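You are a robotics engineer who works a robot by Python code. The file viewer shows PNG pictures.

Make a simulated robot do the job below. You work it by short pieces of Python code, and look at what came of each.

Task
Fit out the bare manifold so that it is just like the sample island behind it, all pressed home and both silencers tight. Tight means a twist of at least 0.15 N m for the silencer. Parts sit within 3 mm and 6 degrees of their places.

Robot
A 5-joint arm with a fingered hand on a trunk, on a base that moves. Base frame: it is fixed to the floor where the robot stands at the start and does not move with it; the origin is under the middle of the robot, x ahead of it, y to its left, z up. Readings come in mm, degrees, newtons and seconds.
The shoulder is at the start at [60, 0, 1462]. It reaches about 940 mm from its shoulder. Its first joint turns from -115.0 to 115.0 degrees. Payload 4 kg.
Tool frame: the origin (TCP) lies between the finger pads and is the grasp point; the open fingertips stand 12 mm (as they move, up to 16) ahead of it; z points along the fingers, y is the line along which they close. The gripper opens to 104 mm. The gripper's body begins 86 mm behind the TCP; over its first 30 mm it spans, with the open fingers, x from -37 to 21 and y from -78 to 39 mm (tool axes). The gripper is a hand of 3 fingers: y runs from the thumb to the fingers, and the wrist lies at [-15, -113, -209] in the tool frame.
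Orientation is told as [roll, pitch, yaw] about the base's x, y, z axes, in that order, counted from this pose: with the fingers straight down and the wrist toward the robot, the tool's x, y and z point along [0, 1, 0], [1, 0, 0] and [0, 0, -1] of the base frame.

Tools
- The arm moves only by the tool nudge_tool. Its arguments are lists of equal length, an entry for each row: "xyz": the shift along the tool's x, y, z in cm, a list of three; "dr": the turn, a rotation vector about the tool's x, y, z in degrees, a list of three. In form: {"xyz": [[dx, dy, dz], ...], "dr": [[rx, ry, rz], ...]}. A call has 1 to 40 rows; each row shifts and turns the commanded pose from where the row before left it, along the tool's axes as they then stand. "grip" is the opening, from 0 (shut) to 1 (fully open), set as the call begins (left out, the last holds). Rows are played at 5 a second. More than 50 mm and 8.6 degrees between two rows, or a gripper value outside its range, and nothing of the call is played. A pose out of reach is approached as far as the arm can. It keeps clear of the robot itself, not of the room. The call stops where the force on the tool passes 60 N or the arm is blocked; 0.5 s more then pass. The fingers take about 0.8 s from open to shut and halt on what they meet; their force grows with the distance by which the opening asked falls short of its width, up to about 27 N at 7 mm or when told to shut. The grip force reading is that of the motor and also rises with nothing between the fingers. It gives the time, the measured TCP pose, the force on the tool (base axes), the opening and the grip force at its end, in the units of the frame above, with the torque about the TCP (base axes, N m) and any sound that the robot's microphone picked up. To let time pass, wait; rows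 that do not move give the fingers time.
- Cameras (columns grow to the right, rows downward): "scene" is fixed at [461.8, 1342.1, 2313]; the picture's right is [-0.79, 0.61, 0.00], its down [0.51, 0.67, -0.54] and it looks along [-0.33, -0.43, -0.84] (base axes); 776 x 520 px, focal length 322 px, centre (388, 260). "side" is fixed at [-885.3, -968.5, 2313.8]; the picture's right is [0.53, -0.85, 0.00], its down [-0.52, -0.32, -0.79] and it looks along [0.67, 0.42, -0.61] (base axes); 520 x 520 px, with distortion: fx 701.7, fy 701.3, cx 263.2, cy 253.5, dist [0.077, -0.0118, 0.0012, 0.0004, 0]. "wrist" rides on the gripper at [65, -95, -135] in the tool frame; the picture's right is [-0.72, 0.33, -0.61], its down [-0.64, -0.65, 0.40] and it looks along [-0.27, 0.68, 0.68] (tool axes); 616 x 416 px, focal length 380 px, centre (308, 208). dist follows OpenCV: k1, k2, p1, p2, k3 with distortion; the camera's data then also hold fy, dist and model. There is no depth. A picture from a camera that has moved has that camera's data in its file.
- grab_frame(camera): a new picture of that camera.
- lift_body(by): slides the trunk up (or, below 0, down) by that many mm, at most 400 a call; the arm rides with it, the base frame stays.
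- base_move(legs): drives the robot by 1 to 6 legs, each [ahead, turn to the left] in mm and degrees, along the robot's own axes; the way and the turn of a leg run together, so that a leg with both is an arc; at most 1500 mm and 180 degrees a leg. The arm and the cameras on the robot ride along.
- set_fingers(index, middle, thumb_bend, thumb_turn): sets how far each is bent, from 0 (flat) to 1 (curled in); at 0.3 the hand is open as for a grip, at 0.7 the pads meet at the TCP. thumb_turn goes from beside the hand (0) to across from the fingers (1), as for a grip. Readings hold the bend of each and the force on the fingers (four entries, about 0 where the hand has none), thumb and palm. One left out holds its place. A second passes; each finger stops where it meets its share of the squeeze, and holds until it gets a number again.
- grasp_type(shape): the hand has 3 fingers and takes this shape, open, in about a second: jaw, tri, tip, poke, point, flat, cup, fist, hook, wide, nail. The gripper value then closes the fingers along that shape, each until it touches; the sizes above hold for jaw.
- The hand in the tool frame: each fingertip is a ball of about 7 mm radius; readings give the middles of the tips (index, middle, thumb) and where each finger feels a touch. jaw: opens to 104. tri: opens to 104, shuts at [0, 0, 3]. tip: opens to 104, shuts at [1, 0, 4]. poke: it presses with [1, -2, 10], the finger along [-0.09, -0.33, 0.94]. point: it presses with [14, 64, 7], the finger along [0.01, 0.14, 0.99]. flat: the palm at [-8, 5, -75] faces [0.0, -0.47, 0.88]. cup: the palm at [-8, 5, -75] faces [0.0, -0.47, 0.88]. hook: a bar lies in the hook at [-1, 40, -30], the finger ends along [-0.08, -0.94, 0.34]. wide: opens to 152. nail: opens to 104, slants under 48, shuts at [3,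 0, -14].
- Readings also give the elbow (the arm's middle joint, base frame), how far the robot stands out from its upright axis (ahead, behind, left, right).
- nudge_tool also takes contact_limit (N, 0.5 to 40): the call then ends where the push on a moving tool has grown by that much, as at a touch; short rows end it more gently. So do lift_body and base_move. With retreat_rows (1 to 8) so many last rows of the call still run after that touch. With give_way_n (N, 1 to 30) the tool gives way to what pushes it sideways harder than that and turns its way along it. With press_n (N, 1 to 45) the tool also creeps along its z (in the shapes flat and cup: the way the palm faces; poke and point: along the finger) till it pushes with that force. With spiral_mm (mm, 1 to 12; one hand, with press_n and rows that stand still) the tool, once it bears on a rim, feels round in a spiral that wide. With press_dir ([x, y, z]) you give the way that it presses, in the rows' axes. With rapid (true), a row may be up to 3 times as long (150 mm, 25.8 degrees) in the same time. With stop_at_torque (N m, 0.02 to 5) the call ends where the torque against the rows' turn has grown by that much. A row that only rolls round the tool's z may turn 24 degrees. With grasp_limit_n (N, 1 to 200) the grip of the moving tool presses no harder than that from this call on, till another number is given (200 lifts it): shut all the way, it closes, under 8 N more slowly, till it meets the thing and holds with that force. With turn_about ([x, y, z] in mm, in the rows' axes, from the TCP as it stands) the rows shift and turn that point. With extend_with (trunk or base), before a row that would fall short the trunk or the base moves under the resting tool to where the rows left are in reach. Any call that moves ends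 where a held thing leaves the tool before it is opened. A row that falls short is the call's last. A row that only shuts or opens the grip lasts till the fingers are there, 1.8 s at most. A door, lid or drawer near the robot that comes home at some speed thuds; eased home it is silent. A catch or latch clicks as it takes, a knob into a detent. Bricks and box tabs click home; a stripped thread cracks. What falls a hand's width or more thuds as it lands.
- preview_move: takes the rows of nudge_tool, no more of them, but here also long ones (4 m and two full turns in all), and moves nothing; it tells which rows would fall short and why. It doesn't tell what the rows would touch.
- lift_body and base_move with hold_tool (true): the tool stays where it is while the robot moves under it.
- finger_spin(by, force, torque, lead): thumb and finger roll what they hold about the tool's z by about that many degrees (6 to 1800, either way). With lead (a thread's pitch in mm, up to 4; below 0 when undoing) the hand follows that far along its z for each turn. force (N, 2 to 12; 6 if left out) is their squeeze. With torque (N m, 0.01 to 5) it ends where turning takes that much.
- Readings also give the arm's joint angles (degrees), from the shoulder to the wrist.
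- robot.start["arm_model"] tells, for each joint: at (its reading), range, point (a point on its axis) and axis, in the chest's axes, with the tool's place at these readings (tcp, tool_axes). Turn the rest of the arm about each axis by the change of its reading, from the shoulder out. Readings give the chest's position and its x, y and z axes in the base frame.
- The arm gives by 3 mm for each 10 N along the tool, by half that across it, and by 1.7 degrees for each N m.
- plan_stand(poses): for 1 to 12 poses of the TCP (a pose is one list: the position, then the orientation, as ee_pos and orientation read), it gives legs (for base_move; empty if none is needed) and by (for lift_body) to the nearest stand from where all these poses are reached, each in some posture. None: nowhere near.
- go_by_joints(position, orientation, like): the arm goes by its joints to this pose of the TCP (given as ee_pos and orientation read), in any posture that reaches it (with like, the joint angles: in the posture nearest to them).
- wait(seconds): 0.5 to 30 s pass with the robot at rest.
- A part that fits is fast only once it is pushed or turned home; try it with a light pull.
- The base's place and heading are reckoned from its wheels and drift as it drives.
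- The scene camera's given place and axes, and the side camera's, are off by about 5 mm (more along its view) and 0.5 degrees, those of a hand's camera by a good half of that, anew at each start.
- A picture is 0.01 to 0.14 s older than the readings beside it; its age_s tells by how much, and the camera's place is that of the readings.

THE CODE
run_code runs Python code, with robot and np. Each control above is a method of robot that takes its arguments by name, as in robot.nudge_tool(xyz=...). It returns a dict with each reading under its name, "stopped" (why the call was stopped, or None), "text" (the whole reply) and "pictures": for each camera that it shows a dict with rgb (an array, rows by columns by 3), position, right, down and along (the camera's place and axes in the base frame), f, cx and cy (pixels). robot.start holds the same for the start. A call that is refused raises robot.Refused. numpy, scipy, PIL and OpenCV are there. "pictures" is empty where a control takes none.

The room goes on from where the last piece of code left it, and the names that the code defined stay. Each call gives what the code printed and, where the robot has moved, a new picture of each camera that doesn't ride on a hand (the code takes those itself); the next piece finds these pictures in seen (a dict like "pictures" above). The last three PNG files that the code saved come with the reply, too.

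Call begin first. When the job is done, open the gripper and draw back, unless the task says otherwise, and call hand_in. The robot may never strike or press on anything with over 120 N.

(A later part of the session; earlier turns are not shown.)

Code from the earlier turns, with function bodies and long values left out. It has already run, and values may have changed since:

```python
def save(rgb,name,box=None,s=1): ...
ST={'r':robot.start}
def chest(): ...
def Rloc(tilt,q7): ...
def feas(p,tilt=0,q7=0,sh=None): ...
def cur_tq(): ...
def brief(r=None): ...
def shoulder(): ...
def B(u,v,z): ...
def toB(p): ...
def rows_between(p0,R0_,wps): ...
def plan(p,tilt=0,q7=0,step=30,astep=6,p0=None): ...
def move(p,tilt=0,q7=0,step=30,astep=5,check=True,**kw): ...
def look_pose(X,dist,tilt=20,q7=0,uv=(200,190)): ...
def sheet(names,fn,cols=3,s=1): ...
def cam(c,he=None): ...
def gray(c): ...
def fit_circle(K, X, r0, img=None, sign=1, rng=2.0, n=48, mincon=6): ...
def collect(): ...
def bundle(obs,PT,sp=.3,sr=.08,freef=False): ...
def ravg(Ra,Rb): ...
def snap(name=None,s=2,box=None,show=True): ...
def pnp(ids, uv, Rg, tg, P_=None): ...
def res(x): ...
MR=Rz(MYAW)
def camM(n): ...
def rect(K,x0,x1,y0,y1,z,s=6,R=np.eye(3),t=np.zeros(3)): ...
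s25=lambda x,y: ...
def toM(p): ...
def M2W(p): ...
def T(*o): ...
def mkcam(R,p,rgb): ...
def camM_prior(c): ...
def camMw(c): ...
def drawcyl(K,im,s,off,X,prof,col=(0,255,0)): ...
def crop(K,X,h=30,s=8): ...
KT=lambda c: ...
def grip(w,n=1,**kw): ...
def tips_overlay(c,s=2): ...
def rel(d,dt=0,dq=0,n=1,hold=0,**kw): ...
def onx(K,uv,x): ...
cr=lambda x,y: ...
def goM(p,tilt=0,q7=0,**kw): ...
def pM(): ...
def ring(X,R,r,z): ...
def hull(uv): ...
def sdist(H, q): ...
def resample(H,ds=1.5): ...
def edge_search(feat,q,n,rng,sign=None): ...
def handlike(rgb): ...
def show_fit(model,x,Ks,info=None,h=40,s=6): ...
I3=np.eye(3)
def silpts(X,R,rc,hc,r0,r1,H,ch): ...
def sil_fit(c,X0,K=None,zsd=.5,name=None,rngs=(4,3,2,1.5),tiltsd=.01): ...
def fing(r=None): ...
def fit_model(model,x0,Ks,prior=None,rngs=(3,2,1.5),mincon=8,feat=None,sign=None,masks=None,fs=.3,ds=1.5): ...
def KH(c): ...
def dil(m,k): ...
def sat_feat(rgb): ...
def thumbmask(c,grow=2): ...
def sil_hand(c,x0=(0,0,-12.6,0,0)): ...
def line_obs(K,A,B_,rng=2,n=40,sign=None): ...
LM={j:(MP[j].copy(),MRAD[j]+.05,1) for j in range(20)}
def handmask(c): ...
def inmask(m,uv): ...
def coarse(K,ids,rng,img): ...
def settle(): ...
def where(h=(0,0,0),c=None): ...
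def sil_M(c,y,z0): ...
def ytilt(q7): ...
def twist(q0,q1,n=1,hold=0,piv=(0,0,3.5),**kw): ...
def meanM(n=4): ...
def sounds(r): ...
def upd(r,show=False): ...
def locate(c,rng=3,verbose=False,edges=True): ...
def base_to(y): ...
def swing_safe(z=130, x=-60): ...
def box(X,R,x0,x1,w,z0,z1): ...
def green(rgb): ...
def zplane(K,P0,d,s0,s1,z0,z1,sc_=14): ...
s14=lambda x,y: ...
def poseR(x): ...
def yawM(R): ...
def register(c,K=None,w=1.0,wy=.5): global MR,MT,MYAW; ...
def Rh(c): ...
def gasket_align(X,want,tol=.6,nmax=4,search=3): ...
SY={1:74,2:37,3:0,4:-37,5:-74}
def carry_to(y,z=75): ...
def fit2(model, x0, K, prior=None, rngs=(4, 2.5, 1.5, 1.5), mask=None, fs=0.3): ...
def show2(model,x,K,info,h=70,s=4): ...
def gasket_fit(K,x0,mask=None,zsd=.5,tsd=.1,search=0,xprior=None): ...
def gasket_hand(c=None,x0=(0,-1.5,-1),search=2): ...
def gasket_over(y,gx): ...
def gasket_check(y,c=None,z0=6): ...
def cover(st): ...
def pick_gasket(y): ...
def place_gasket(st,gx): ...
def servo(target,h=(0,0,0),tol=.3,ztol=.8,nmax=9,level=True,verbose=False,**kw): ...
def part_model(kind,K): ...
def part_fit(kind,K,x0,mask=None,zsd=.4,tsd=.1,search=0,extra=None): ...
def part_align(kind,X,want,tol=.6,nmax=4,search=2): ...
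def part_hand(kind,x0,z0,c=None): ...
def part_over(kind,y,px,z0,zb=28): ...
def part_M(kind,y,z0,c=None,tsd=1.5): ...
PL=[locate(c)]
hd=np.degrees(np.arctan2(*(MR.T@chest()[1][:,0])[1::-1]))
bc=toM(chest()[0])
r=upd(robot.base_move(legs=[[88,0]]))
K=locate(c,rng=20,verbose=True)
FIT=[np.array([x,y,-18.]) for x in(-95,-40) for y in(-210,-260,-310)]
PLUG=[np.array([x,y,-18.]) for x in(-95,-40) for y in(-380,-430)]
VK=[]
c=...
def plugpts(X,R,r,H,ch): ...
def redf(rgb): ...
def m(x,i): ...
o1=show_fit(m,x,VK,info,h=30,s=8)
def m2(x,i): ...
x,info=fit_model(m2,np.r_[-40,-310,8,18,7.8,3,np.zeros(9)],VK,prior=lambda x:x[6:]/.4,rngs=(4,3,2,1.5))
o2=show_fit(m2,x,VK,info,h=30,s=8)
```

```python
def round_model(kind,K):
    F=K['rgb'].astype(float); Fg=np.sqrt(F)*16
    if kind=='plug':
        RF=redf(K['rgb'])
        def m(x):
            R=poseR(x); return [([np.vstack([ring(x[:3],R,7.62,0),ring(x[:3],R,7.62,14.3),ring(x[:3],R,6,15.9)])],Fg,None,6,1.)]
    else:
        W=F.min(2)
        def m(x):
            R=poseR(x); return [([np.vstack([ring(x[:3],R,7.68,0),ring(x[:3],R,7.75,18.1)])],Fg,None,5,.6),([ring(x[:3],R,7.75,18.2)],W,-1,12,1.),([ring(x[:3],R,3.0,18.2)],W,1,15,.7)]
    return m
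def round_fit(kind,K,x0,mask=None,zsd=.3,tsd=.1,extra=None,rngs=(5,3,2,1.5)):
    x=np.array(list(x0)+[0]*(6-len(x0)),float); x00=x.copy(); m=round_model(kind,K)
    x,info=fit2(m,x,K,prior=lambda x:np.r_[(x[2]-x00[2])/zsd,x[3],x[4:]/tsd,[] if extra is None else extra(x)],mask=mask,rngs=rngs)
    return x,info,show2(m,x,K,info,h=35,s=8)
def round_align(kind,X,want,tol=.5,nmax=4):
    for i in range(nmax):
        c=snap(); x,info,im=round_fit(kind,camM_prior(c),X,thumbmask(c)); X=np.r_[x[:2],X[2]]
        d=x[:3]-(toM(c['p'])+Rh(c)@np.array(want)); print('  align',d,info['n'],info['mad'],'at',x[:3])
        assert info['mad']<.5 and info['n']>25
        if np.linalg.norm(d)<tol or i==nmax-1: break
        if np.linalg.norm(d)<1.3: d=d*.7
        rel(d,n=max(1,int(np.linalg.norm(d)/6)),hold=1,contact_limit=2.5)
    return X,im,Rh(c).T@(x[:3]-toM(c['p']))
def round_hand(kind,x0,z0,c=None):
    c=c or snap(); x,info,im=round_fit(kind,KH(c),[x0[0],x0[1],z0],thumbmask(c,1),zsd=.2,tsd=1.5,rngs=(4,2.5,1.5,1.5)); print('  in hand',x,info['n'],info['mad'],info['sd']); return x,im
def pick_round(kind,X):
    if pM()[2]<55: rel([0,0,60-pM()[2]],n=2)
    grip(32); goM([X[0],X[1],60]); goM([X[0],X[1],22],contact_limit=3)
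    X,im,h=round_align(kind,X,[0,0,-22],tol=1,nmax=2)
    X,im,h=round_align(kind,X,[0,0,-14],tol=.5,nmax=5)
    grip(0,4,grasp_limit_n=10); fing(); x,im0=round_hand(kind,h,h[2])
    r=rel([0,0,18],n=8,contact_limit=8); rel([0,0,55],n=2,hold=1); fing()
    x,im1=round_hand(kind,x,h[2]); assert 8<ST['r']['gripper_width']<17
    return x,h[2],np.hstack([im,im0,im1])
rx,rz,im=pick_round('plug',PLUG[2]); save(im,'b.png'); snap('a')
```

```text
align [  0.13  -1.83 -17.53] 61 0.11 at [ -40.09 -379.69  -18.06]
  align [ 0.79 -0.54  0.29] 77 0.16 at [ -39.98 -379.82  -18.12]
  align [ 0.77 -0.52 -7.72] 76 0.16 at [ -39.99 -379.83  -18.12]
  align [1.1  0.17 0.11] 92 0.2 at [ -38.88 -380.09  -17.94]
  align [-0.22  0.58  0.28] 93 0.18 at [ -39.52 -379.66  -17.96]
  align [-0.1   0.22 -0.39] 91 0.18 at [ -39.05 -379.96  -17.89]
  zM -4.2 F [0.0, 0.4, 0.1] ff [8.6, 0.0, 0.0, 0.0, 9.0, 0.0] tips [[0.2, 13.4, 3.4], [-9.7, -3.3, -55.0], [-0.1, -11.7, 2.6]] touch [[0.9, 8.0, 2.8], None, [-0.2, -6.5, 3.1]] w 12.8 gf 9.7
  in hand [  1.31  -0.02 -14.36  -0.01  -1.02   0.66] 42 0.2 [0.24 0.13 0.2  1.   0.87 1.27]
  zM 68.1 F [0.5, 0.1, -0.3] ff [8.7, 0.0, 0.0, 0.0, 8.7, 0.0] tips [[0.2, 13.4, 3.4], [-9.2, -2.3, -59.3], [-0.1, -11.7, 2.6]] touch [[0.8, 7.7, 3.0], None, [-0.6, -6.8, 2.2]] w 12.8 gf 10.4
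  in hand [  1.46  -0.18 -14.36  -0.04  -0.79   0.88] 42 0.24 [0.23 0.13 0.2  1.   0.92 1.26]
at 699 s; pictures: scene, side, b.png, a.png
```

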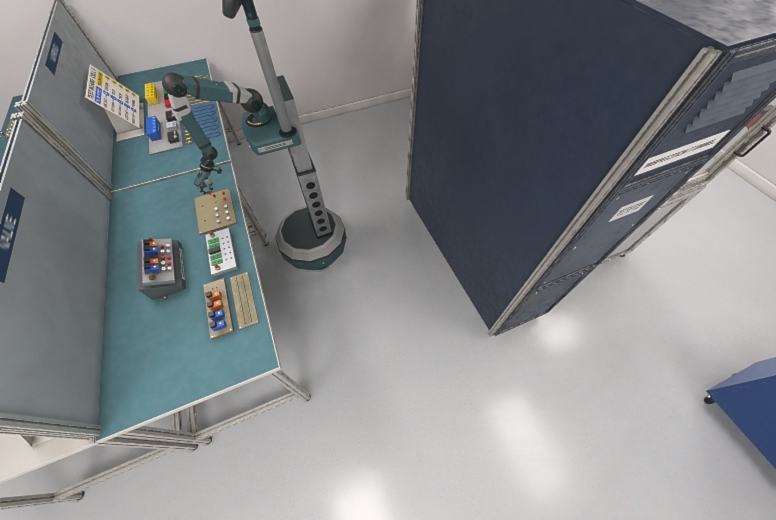

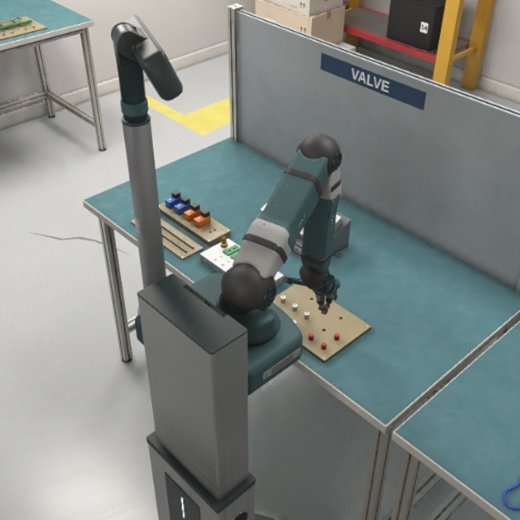

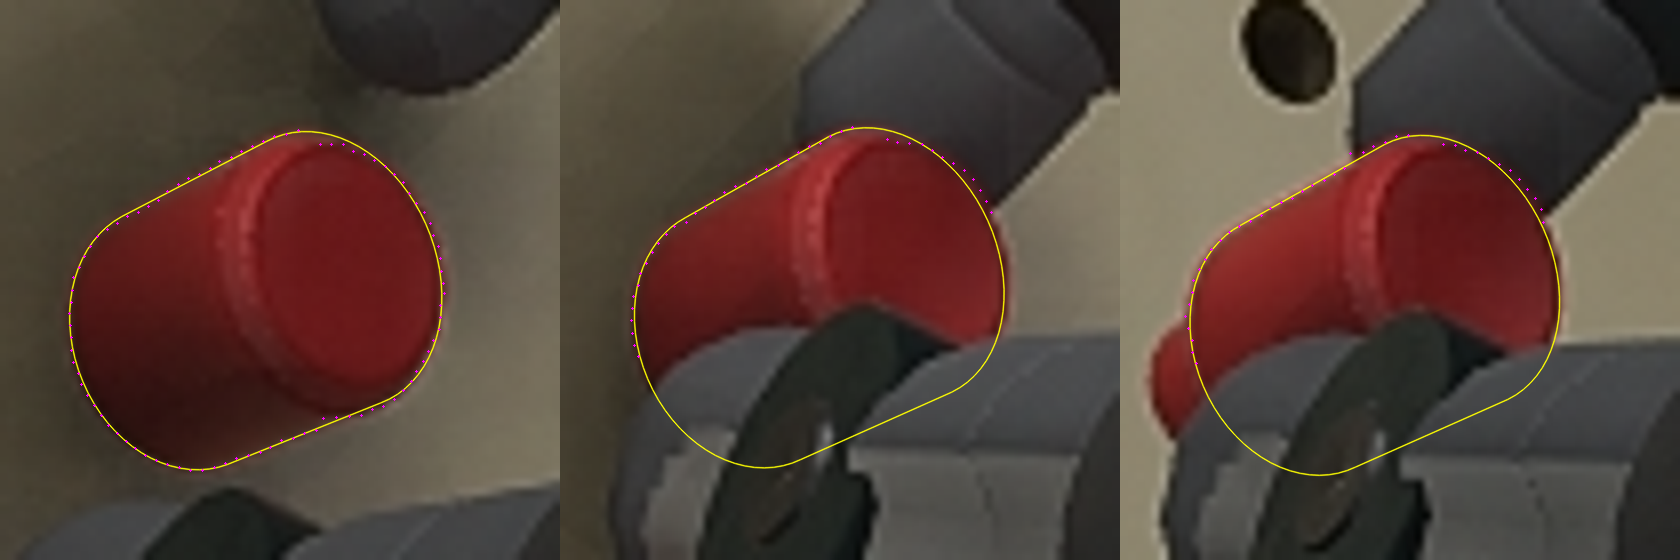

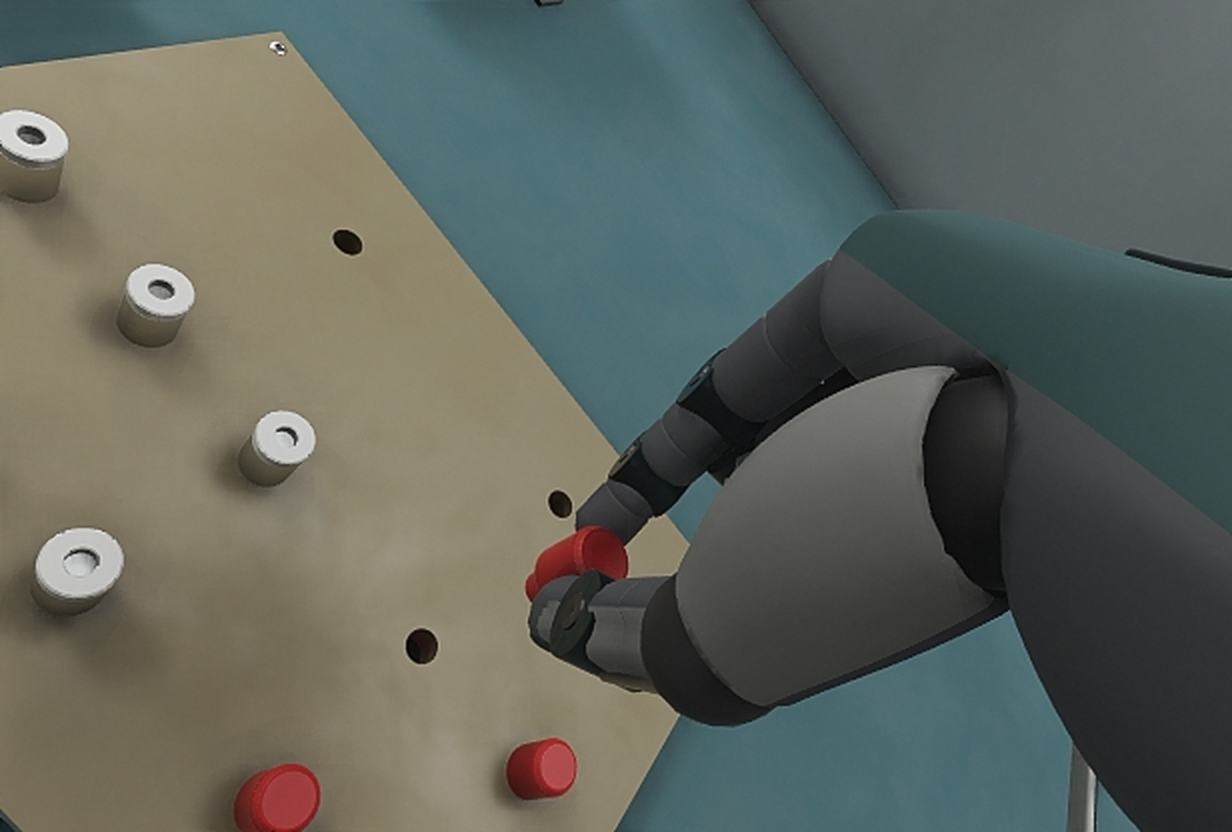

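```python
PX={'r':-47,'f':-71}
def round_over(kind,row,st,rx,rz):
    T_=np.array([PX[row],SY[st],0.])
    goM([T_[0],T_[1],70]); goM([T_[0],T_[1],42],contact_limit=3); settle()
    c=snap(); K=locate(c,verbose=True); register(c,K,w=.5,wy=.3)
    rx,im=round_hand(kind,rx,rz,c); h=np.r_[rx[:2],rz]
    c,K=servo(T_+[0,0,19],h,tol=.5,ztol=1.5,contact_limit=3)
    rx,im=round_hand(kind,rx,rz,c); h=np.r_[rx[:2],rz]
    c,K=servo(T_+[0,0,14],h,tol=.25,ztol=1.0,contact_limit=3)
    return rx,h
def lower(h,T_,n=10,lim=3,step=2,track=9):
    for i in range(n):
        e=np.zeros(3)
        if i and p[2]>track:
            e[:2]=(T_[:2]-p[:2])*.6
        r=rel(e+[0,0,-step],n=2,contact_limit=lim); r2=settle(); p=where(h)
        if r['stopped'] or ST['r']['mean force'][2]>lim or 'heard' in r or 'heard' in r2: break
    return p
rx,h=round_over('plug','r',5,rx,rz)
p=lower(h,np.array([-47,-74,0.]))
c=snap('a'); rx2,im=round_hand('plug',rx,rz,c); save(im,'b.png'); fing()
```

```text
loc n 10 4 rms 0.033 tcpM [-49.66 -73.93  41.9 ] sd [0.06 0.03 0.08] ori [ 0.09  0.27 45.39] vs read [ 0.36 -0.    0.18]
reg [610.48   1.96 889.8 ] -16.38
  in hand [  1.71  -0.09 -14.36  -0.02  -0.38   0.8 ] 42 0.18 [0.23 0.13 0.2  1.   0.93 1.21]
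  servo end 2 err [ 0.18 -0.25 -0.83] ori [ 0.02  0.26 45.34] n 9 4
  in hand [  1.72  -0.08 -14.37   0.    -0.92   0.62] 40 0.21 [0.24 0.13 0.2  1.   0.92 1.24]
  servo end 8 err [ 0.01 -0.22 -0.11] ori [ 0.12 -0.15 45.25] n 9 4
  at [-46.92 -73.48  12.31] F [ 0.9   0.47 -0.1 ] M [-0.03, -0.02, -0.01] ff [8.4, 0.0, 0.1, 0.0, 8.4, 0.0] w 11.2 n 9 
  at [-47.28 -73.79   9.63] F [ 0.72 -1.04 -0.4 ] M [0.03, 0.03, -0.03] ff [8.8, 0.1, 0.1, 0.1, 8.9, 0.1] w 11.2 n 9 
  at [-46.29 -73.75   8.66] F [ 0.37  0.52 -0.2 ] M [0.02, 0.0, 0.01] ff [8.6, 0.0, 0.1, 0.0, 8.1, 0.0] w 11.3 n 9 
  at [-46.51 -74.02   7.05] F [0.59 0.49 4.2 ] M [0.02, -0.02, -0.02] ff [9.0, 0.0, 0.1, 0.1, 8.1, 0.1] w 11.1 n 9 
  at [-46.66 -74.07   5.21] F [1.1  1.57 3.7 ] M [0.01, -0.03, -0.01] ff [9.8, 0.1, 0.0, 0.1, 8.2, 0.1] w 11.9 n 9 
  in hand [  2.01  -0.12 -14.36  -0.01  -0.59   0.75] 41 0.21 [0.25 0.13 0.2  1.   0.9  1.22]
  zM 19.6 F [1.5, 1.2, 3.7] ff [9.8, 0.1, 0.0, 0.1, 8.2, 0.1] tips [[0.8, 11.6, 4.1], [-9.2, -2.3, -59.3], [-0.1, -12.1, 2.4]] touch [[0.7, 9.0, 4.5], None, [0.1, -7.6, 2.2]] w 11.9 gf 10.2
at 717 s; pictures: scene, side, a.png, b.png
```

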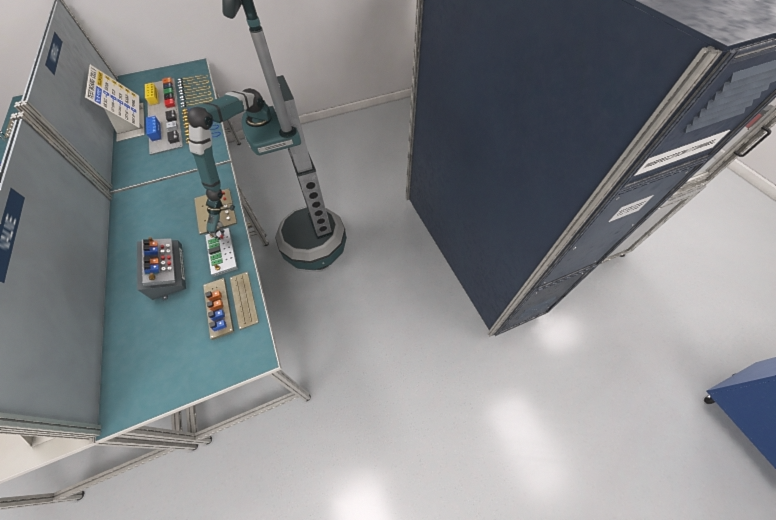

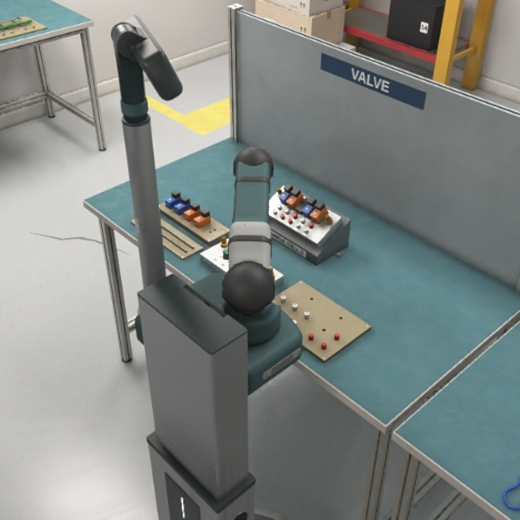

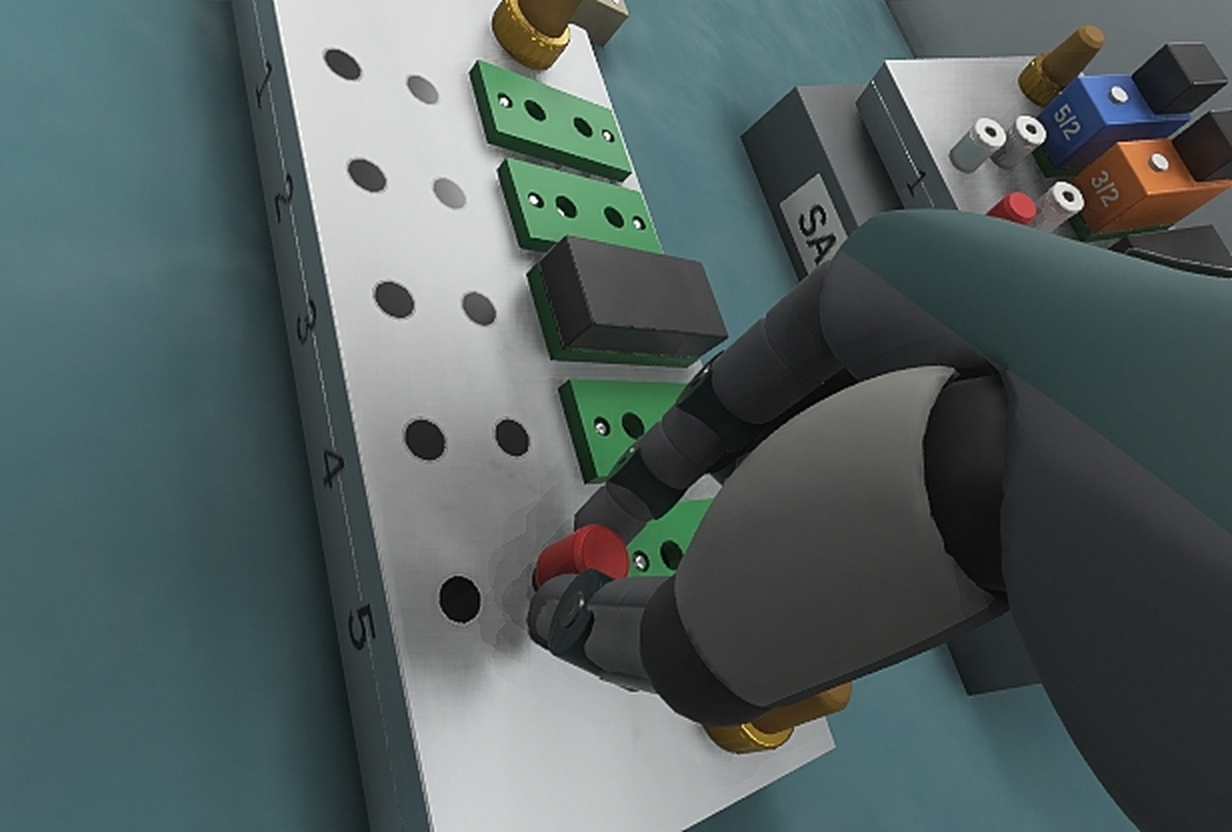

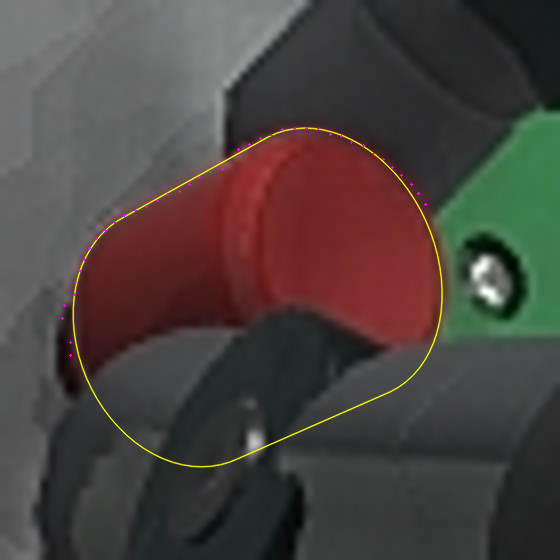

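```python
def push(h,n=12,fmax=11,step=1.0):
    heard=False
    for i in range(n):
        r=rel([0,0,-step]); r2=settle(); p=where(h); heard|=('heard' in r or 'heard' in r2)
        if ST['r']['mean force'][2]>fmax: break
    return p,heard
p,heard=push(h); fing(); c=snap('a'); rx2,im=round_hand('plug',rx,rz,c)
```

```text
at [-46.5  -73.7    4.67] F [1.04 0.72 4.  ] M [-0.01, -0.02, 0.0] ff [9.5, 0.1, 0.0, 0.0, 8.7, 0.0] w 12.0 n 9 
  at [-46.6  -73.93   4.52] F [1.23 0.78 5.8 ] M [0.05, -0.03, 0.01] ff [10.0, 0.1, 0.0, 0.0, 8.5, 0.0] w 12.0 n 9 
  at [-46.48 -73.48   3.78] F [0.18 0.47 6.5 ] M [0.01, -0.01, -0.04] ff [9.6, 0.0, 0.1, 0.0, 9.1, 0.0] w 12.1 n 9 
  at [-46.51 -73.7    3.5 ] F [1.02 1.13 8.  ] M [-0.02, -0.01, -0.01] ff [10.1, 0.1, 0.0, 0.0, 8.8, 0.0] w 12.2 n 9 
  at [-46.3  -73.52   2.53] F [0.23 0.28 8.3 ] M [0.01, -0.02, 0.01] ff [10.9, 0.1, 0.0, 0.1, 10.1, 0.1] w 13.3 n 9 
  at [-46.13 -73.61   2.1 ] F [0.54 0.99 9.2 ] M [0.02, 0.01, 0.02] ff [11.1, 0.0, 0.0, 0.1, 10.3, 0.0] w 13.6 n 9 
  at [-46.04 -73.61   1.51] F [ 0.11 -0.38 10.3 ] M [-0.02, -0.01, -0.04] ff [11.1, 0.0, 0.0, 0.0, 10.5, 0.0] w 13.6 n 9 
  at [-45.96 -73.71  -0.03] F [0.65 1.34 7.7 ] M [0.03, 0.0, -0.01] ff [10.8, 0.0, 0.1, 0.0, 10.2, 0.1] w 13.6 n 9 
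  at [-45.88 -73.68  -0.62] F [-0.03  0.82  7.6 ] M [-0.01, -0.03, -0.01] ff [10.7, 0.1, 0.0, 0.0, 10.1, 0.1] w 13.6 n 9 
  >> {'heard': 'snap'}
  at [-46.18 -73.43  -2.1 ] F [0.48 0.14 9.1 ] M [0.0, 0.01, 0.0] ff [10.9, 0.0, 0.0, 0.0, 10.8, 0.0] w 13.6 n 9 
  at [-46.13 -73.52  -2.21] F [ 0.33 -0.42 11.  ] M [-0.02, 0.07, -0.01] ff [9.9, 0.1, 0.1, 0.1, 13.2, 0.1] w 14.2 n 9 
  zM 12.1 F [0.2, -0.5, 11.0] ff [9.9, 0.1, 0.1, 0.1, 13.2, 0.1] tips [[1.0, 11.1, 3.1], [-9.2, -2.3, -59.3], [1.0, -13.2, 1.4]] touch [[1.1, 8.0, 2.9], None, [1.7, -10.0, 4.6]] w 14.2 gf 10.0
  in hand [  2.17  -0.48 -14.36  -0.02  -0.85   0.9 ] 42 0.16 [0.24 0.13 0.2  1.   0.85 1.23]
at 727 s; pictures: scene, side, a.png
```

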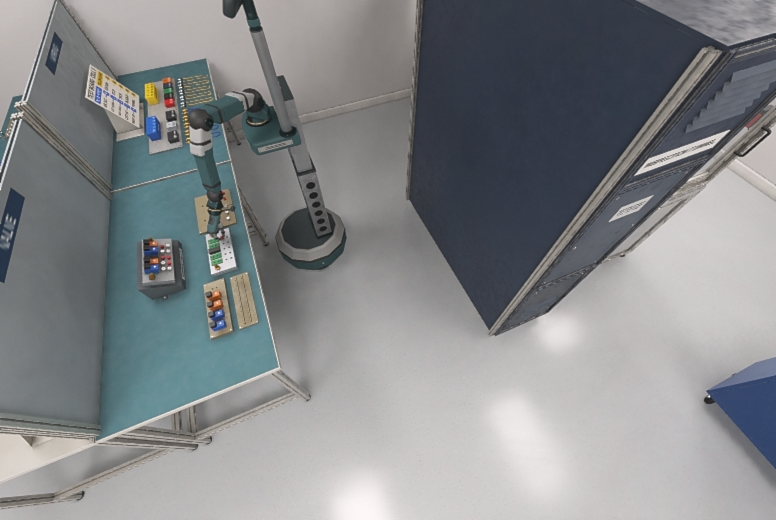

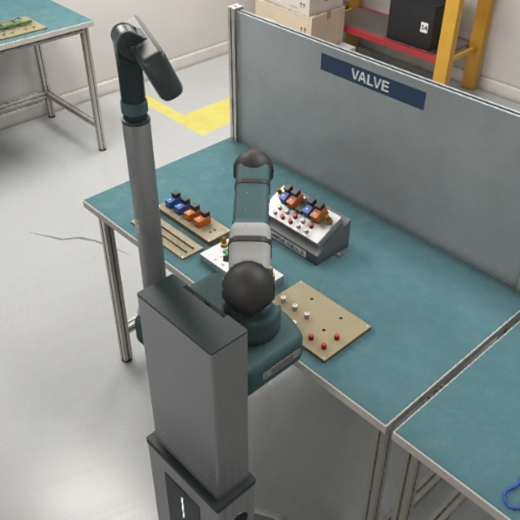

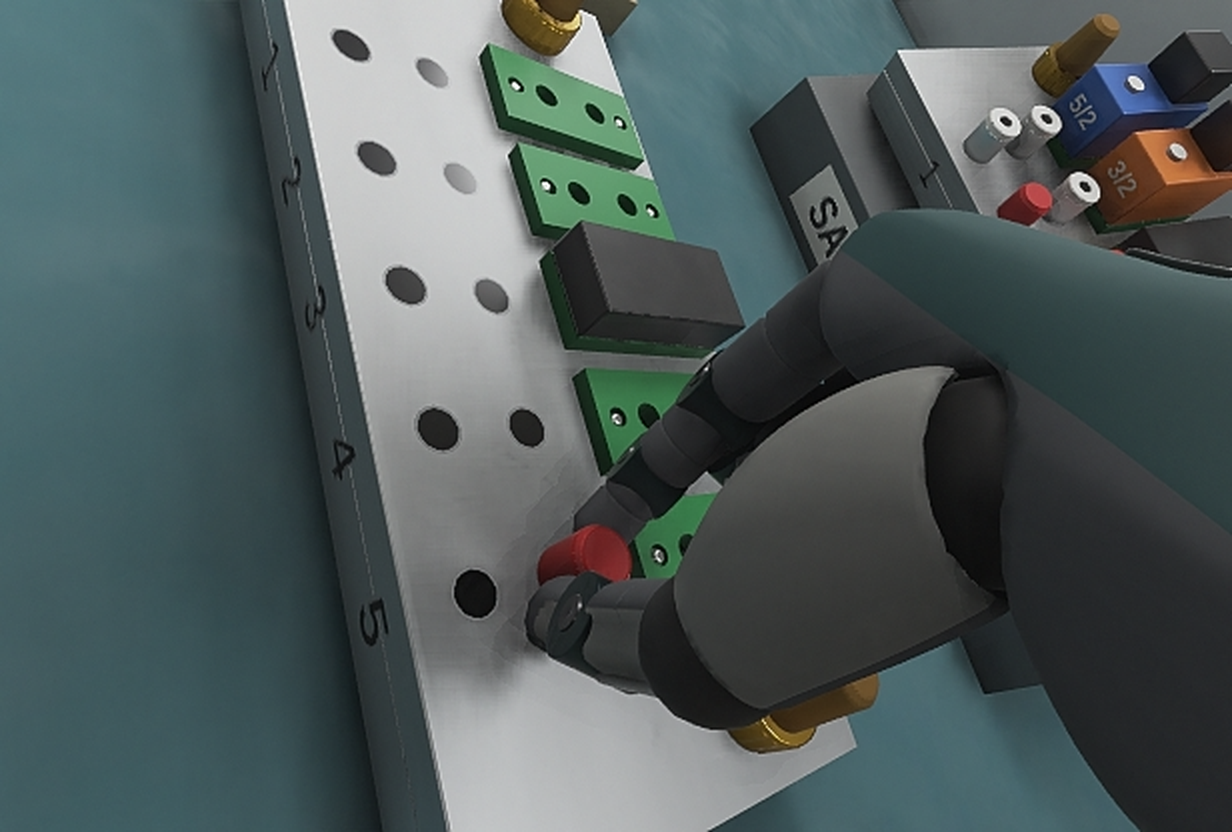

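```python
def pull_test(n=8):
    for i in range(n):
        rel([0,0,1.2]); settle()
        f=ST['r']['mean force'][2]
        if f<-2.5: break
    print('  pull: %.1f N after %d steps, zM %.1f'%(f,i+1,pM()[2])); rel([0,0,-1]); return f
def round_M(kind,row,st,c=None):
    c=c or snap(); K=locate(c); T_=[PX[row],SY[st],-.5]
    x,info,im=round_fit(kind,K,T_,thumbmask(c),zsd=3,tsd=1,extra=lambda x:(x[:2]-T_[:2])/.08); print('  on manifold',x,info['mad'],info['n']); return x,im
def release_round(kind,row,st):
    grip(22,3); rel([0,0,32],n=4,hold=1,contact_limit=5); LM.pop((0 if row=='f' else 5)+st-1,None); grip(32,2)
    c=snap('a'); return round_M(kind,row,st,c)
pull_test(); x,im=release_round('plug','r',5); save(im,'b.png')
```

```text
pull: -3.7 N after 7 steps, zM 14.0
  on manifold [-47.   -74.01  -0.46  -0.01   0.2   -0.09] 0.11 66
at 739 s; pictures: scene, side, a.png, b.png
```

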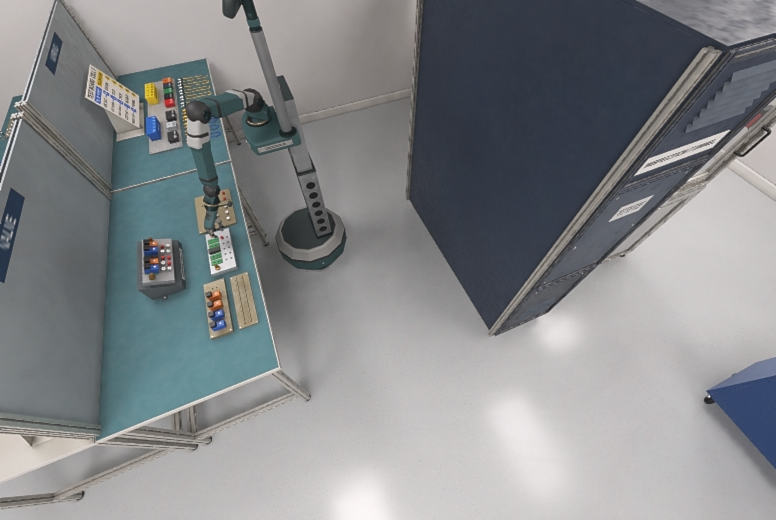

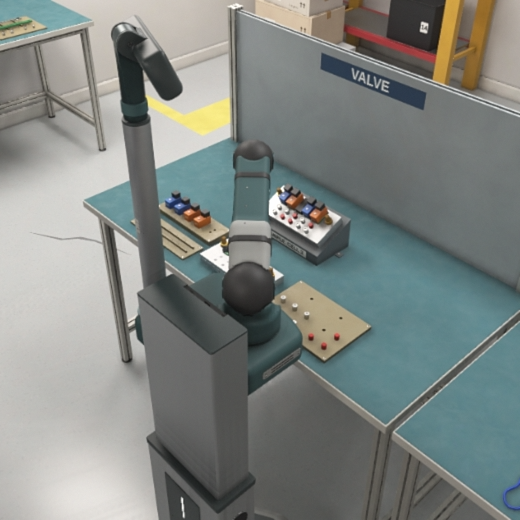

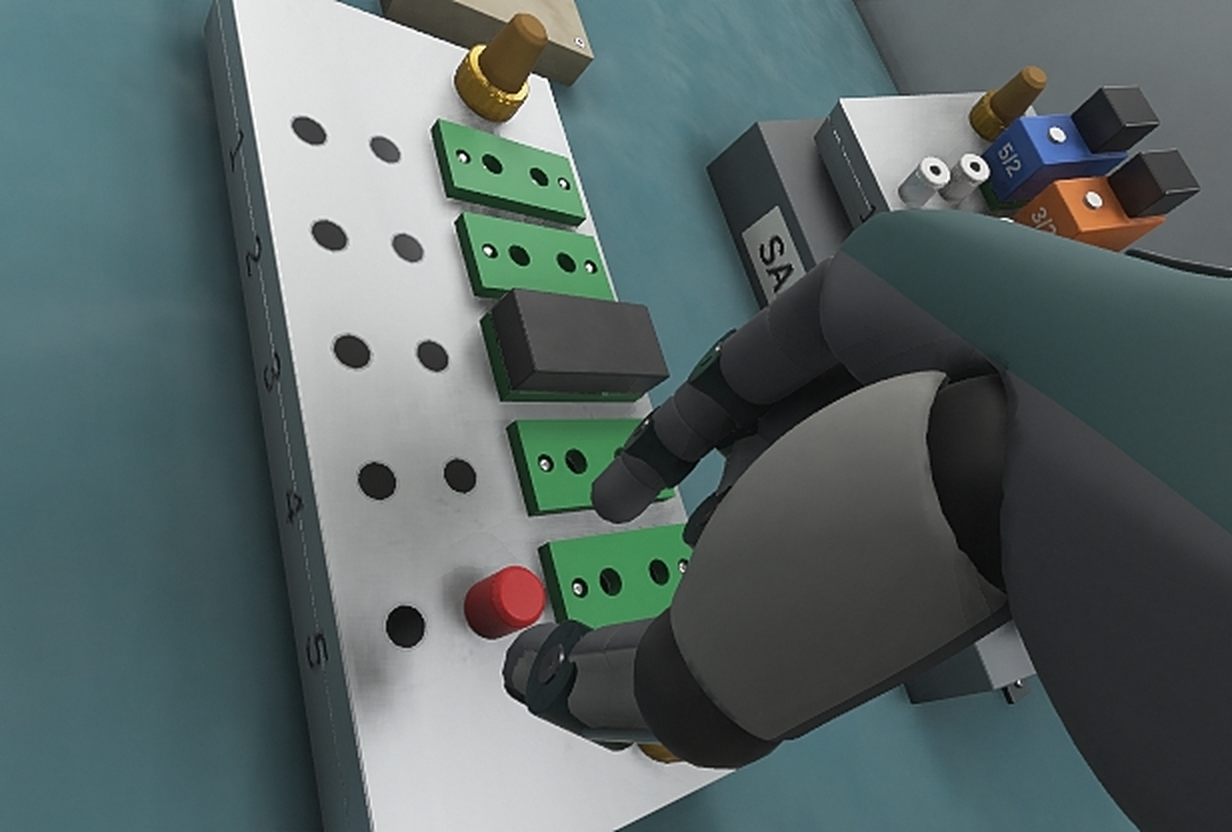

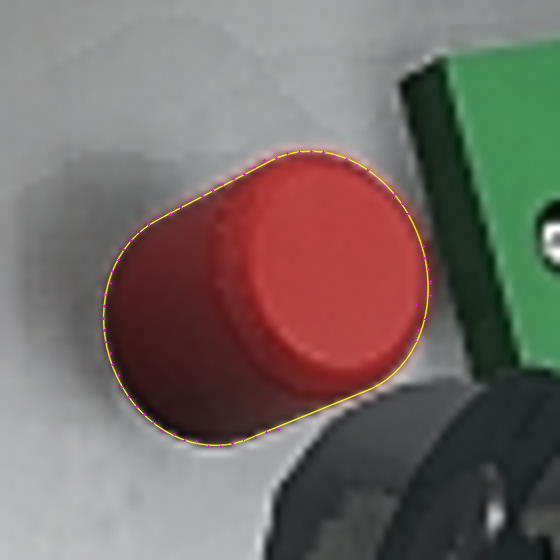

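```python
def pick_round(kind,X):
    zz=-14.7 if kind=='plug' else -15.3
    if pM()[2]<60: rel([0,0,68-pM()[2]],n=2)
    grip(32); goM([-55,min(pM()[1],-150),68]); goM([X[0],X[1],60]); goM([X[0],X[1],22],contact_limit=3)
    X,im,h=round_align(kind,X,[0,0,-24],tol=1,nmax=2)
    X,im,h=round_align(kind,X,[0,0,zz],tol=.5,nmax=5)
    grip(0,4,grasp_limit_n=10); fing(); x,im0=round_hand(kind,h,h[2])
    r=rel([0,0,18],n=8,contact_limit=8); rel([0,0,55],n=2,hold=1); fing()
    x,im1=round_hand(kind,x,h[2]); assert 8<ST['r']['gripper_width']<17
    goM([-55,-170,70])
    return x,h[2],np.hstack([im,im0,im1])
rx,rz,im=pick_round('fit',FIT[3]); save(im,'b.png')
rx,h=round_over('fit','r',4,rx,rz)
p=lower(h,np.array([-47,-37,0.]),n=5)
c=snap('a'); rx2,im=round_hand('fit',rx,rz,c); fing()
```

```text
align [  0.84   0.65 -15.86] 146 0.18 at [ -40.04 -210.11  -18.14]
  align [1.06 0.1  0.28] 166 0.22 at [ -39.96 -210.4   -18.13]
  align [ 1.05  0.13 -8.42] 165 0.23 at [ -39.97 -210.39  -18.13]
  align [ 1.14  0.43 -0.96] 172 0.2 at [ -38.95 -209.76  -18.01]
  align [-0.77 -0.52  0.57] 144 0.12 at [ -39.16 -209.68  -18.03]
  align [-0.76 -0.14  0.43] 159 0.18 at [ -39.31 -209.5   -18.06]
  align [-0.1  -0.01  0.17] 162 0.21 at [ -38.34 -209.71  -18.17]
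  zM -3.5 F [0.5, 0.7, 0.2] ff [9.9, 0.1, 0.0, 0.1, 9.4, 0.0] tips [[1.4, 9.1, 3.6], [-8.4, -3.0, -56.0], [0.3, -13.9, 2.5]] touch [[0.8, 6.5, 3.9], None, [-0.6, -9.3, 3.3]] w 8.5 gf 10.1
  in hand [ -0.73  -0.38 -15.14  -0.01  -1.58   1.06] 89 0.12 [0.25 0.17 0.2  1.   0.48 0.74]
  zM 69.0 F [-0.2, -0.1, -0.7] ff [9.7, 0.1, 0.0, 0.0, 9.7, 0.0] tips [[1.4, 9.1, 3.6], [-9.3, -2.2, -58.9], [0.3, -13.9, 2.5]] touch [[1.1, 6.2, 4.2], None, [-0.4, -9.0, 3.4]] w 8.7 gf 10.2
  in hand [ -0.81  -0.36 -15.13   0.04  -2.     1.19] 88 0.11 [0.25 0.16 0.2  1.   0.46 0.72]
loc n 9 3 rms 0.033 tcpM [-47.1  -37.57  42.34] sd [0.06 0.03 0.09] ori [-0.12 -0.09 47.86] vs read [0.91 0.38 0.17]
reg [610.97   2.01 889.84] -16.38
  in hand [ -0.76  -0.28 -15.13  -0.01  -1.7    0.91] 85 0.12 [0.24 0.16 0.2  1.   0.47 0.7 ]
  servo end 2 err [-0.14 -0.08  0.51] ori [-0.04 -0.12 47.91] n 7 3
  in hand [ -0.42   0.55 -15.13  -0.02  -1.31   1.81] 83 0.15 [0.25 0.17 0.2  1.   0.46 0.72]
  servo end 4 err [-0.21  0.02 -0.24] ori [-0.11 -0.1  47.84] n 8 3
  at [-46.63 -36.41  12.29] F [ 0.25 -0.86  0.9 ] M [-0.02, -0.02, 0.03] ff [9.8, 0.0, 0.1, 0.0, 9.8, 0.0] w 9.0 n 7 
  at [-46.79 -36.38  10.51] F [ 0.2   0.37 -0.2 ] M [-0.01, -0.02, -0.02] ff [9.8, 0.0, 0.0, 0.0, 9.8, 0.0] w 9.0 n 7 
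  at [-47.29 -36.81   8.68] F [-0.77 -0.23 -0.8 ] M [0.03, -0.01, 0.0] ff [9.8, 0.0, 0.0, 0.1, 9.9, 0.1] w 9.0 n 8 
  at [-47.4  -36.69   7.26] F [0.51 1.82 1.7 ] M [-0.01, -0.01, -0.03] ff [10.3, 0.1, 0.0, 0.1, 9.2, 0.1] w 9.1 n 8 
  at [-47.31 -36.57   4.4 ] F [ 0.43  0.65 -0.4 ] M [0.02, -0.02, 0.01] ff [9.7, 0.0, 0.1, 0.0, 9.2, 0.0] w 9.2 n 8 
  in hand [ -0.23   0.14 -15.13  -0.    -1.82   0.2 ] 84 0.19 [0.28 0.19 0.2  1.   0.53 0.81]
  zM 19.1 F [0.6, 0.5, -0.4] ff [9.7, 0.0, 0.1, 0.0, 9.2, 0.0] tips [[1.2, 10.4, 3.9], [-9.3, -2.2, -58.9], [0.9, -13.9, 2.7]] touch [[1.4, 5.7, 3.9], None, [0.9, -8.6, 3.1]] w 9.2 gf 10.3
at 769 s; pictures: scene, side, b.png, a.png
```

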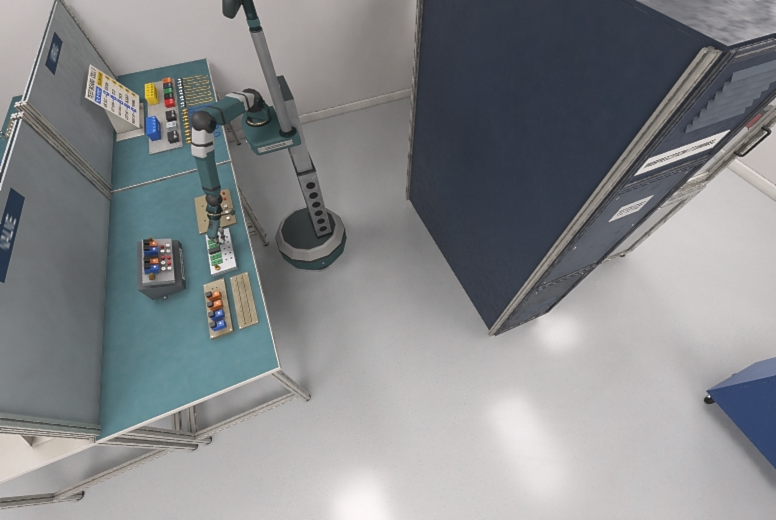

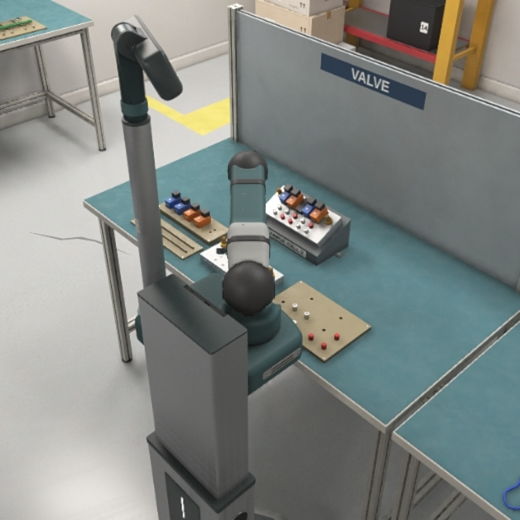

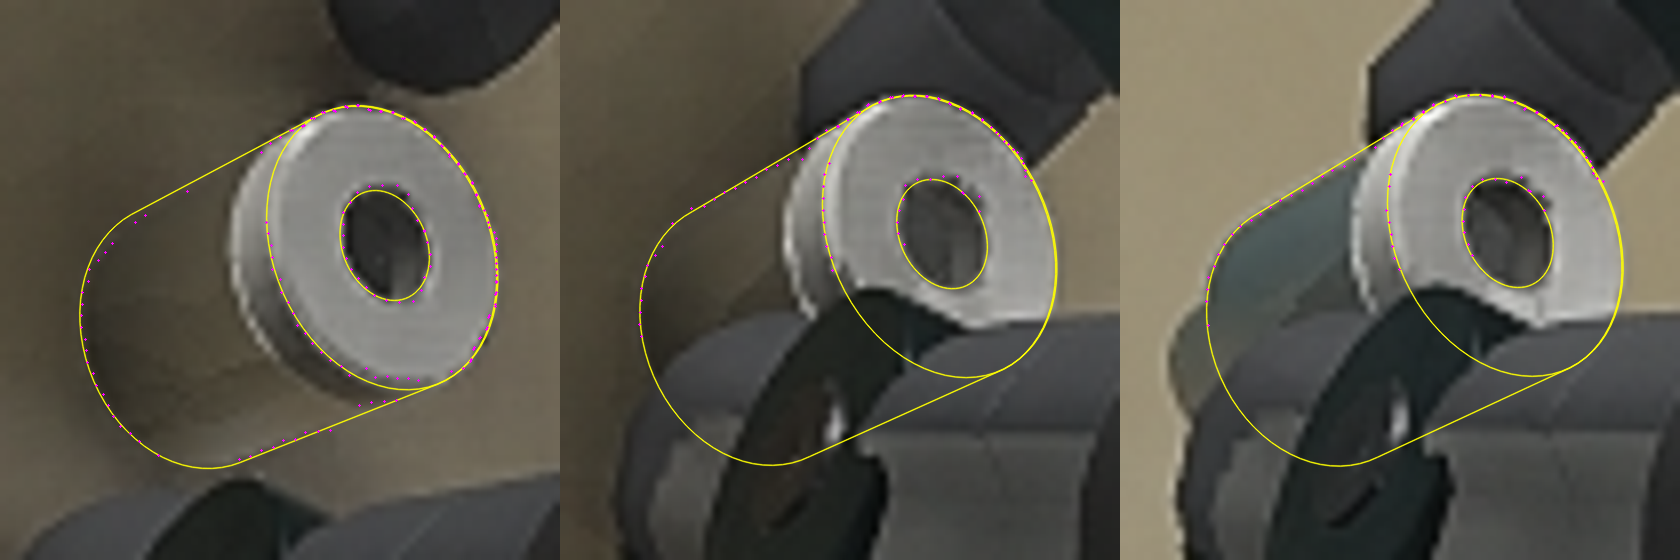

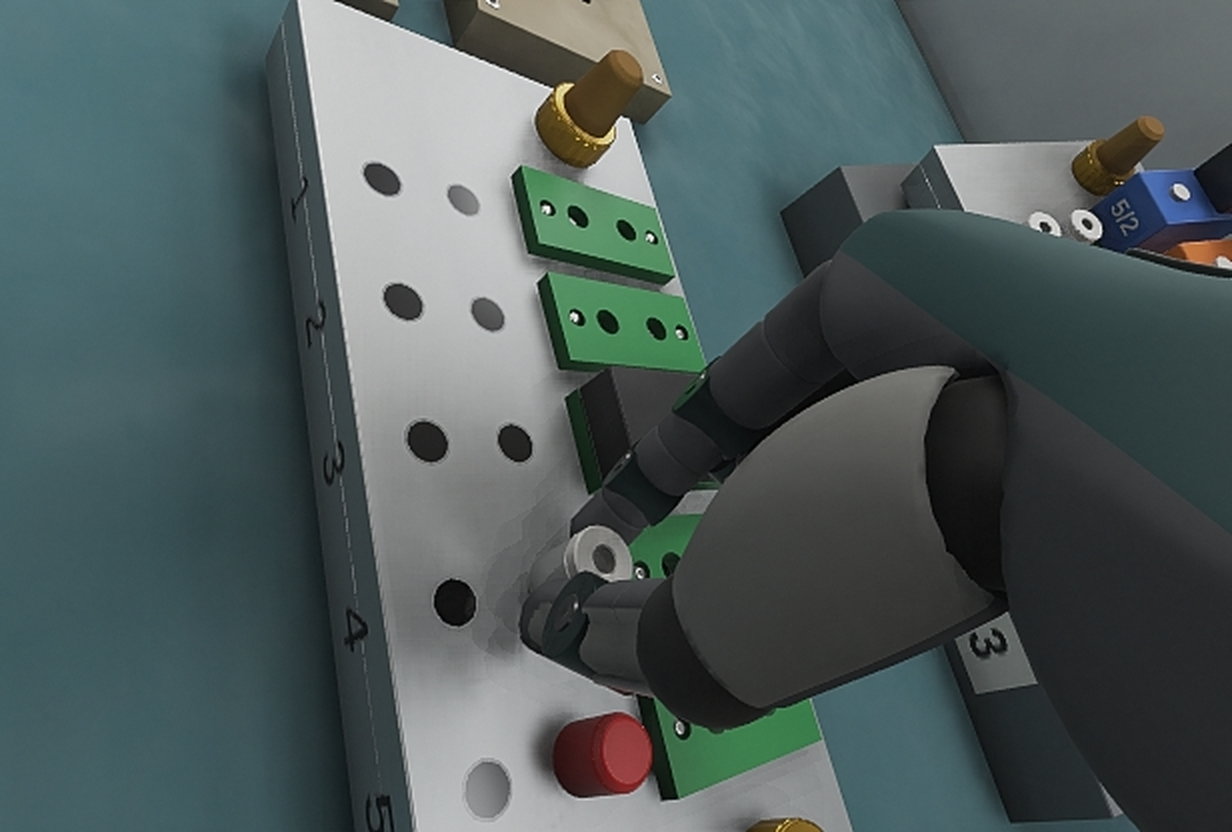

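```python
def push(h,n=14,fmax=16,step=1.0):
    heard=False; k=0
    for i in range(n):
        r=rel([0,0,-step]); r2=settle(); p=where(h); heard|=('heard' in r or 'heard' in r2); f=ST['r']['mean force'][2]
        if heard: k+=1
        if f>fmax or (k>=2 and f>8) or k>=4 or p[2]-h[2]<12.2: break
    return p,heard
grip(0,2,grasp_limit_n=16)
p,heard=push(h); fing()
if heard:
    pull_test(); x,im=release_round('fit','r',4); save(im,'b.png')
```

```text
at [-46.99 -36.64   3.14] F [ 1.51  0.55 -0.4 ] M [0.01, -0.03, -0.01] ff [15.2, 0.0, 0.0, 0.0, 14.8, 0.1] w 9.0 n 8 
  at [-46.87 -37.08   1.87] F [ 1.7  -0.12  0.2 ] M [0.02, -0.01, -0.04] ff [17.1, 0.0, 0.0, 0.0, 15.4, 0.0] w 9.1 n 8 
  at [-46.9  -37.09   1.9 ] F [ 1.75  1.14 -0.1 ] M [0.0, -0.02, 0.02] ff [17.1, 0.0, 0.0, 0.0, 15.4, 0.0] w 9.1 n 8 
  at [-46.67 -36.91   0.74] F [ 0.63 -0.02  0.6 ] M [0.0, -0.04, -0.03] ff [16.2, 0.0, 0.0, 0.1, 15.6, 0.1] w 9.1 n 8 
  at [-46.6  -37.33  -0.38] F [1.46 1.78 0.9 ] M [0.05, -0.02, 0.01] ff [16.2, 0.1, 0.0, 0.0, 14.8, 0.0] w 8.4 n 8 
  >> {'heard': 'snap'}
  at [-46.3  -37.58  -0.43] F [ 1.69 -2.21  3.8 ] M [0.01, -0.08, 0.0] ff [15.4, 0.0, 0.0, 0.1, 15.7, 0.0] w 8.4 n 8 
  at [-46.39 -37.45  -0.64] F [ 1.68 -3.57  4.7 ] M [0.01, -0.05, 0.03] ff [15.7, 0.0, 0.0, 0.0, 15.8, 0.0] w 8.4 n 8 
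  at [-46.39 -37.35  -0.88] F [ 3.27 -3.31  6.  ] M [0.0, -0.02, 0.01] ff [15.9, 0.0, 0.0, 0.0, 16.4, 0.0] w 8.5 n 8 
  at [-46.36 -37.28  -1.06] F [ 2.8  -3.87  8.1 ] M [-0.01, 0.0, 0.01] ff [16.1, 0.1, 0.0, 0.1, 17.1, 0.0] w 8.5 n 8 
  zM 14.3 F [1.6, -4.5, 8.1] ff [16.1, 0.1, 0.0, 0.1, 17.1, 0.0] tips [[1.8, 10.5, 4.2], [-9.3, -2.2, -58.9], [2.3, -13.2, 2.6]] touch [[1.8, 6.5, 4.0], None, [1.5, -7.9, 2.9]] w 8.5 gf 16.4
  pull: -2.6 N after 5 steps, zM 14.7
  on manifold [-47.   -37.01   0.81   0.02   0.13  -0.66] 0.17 148
at 787 s; pictures: scene, side, a.png, b.png
```

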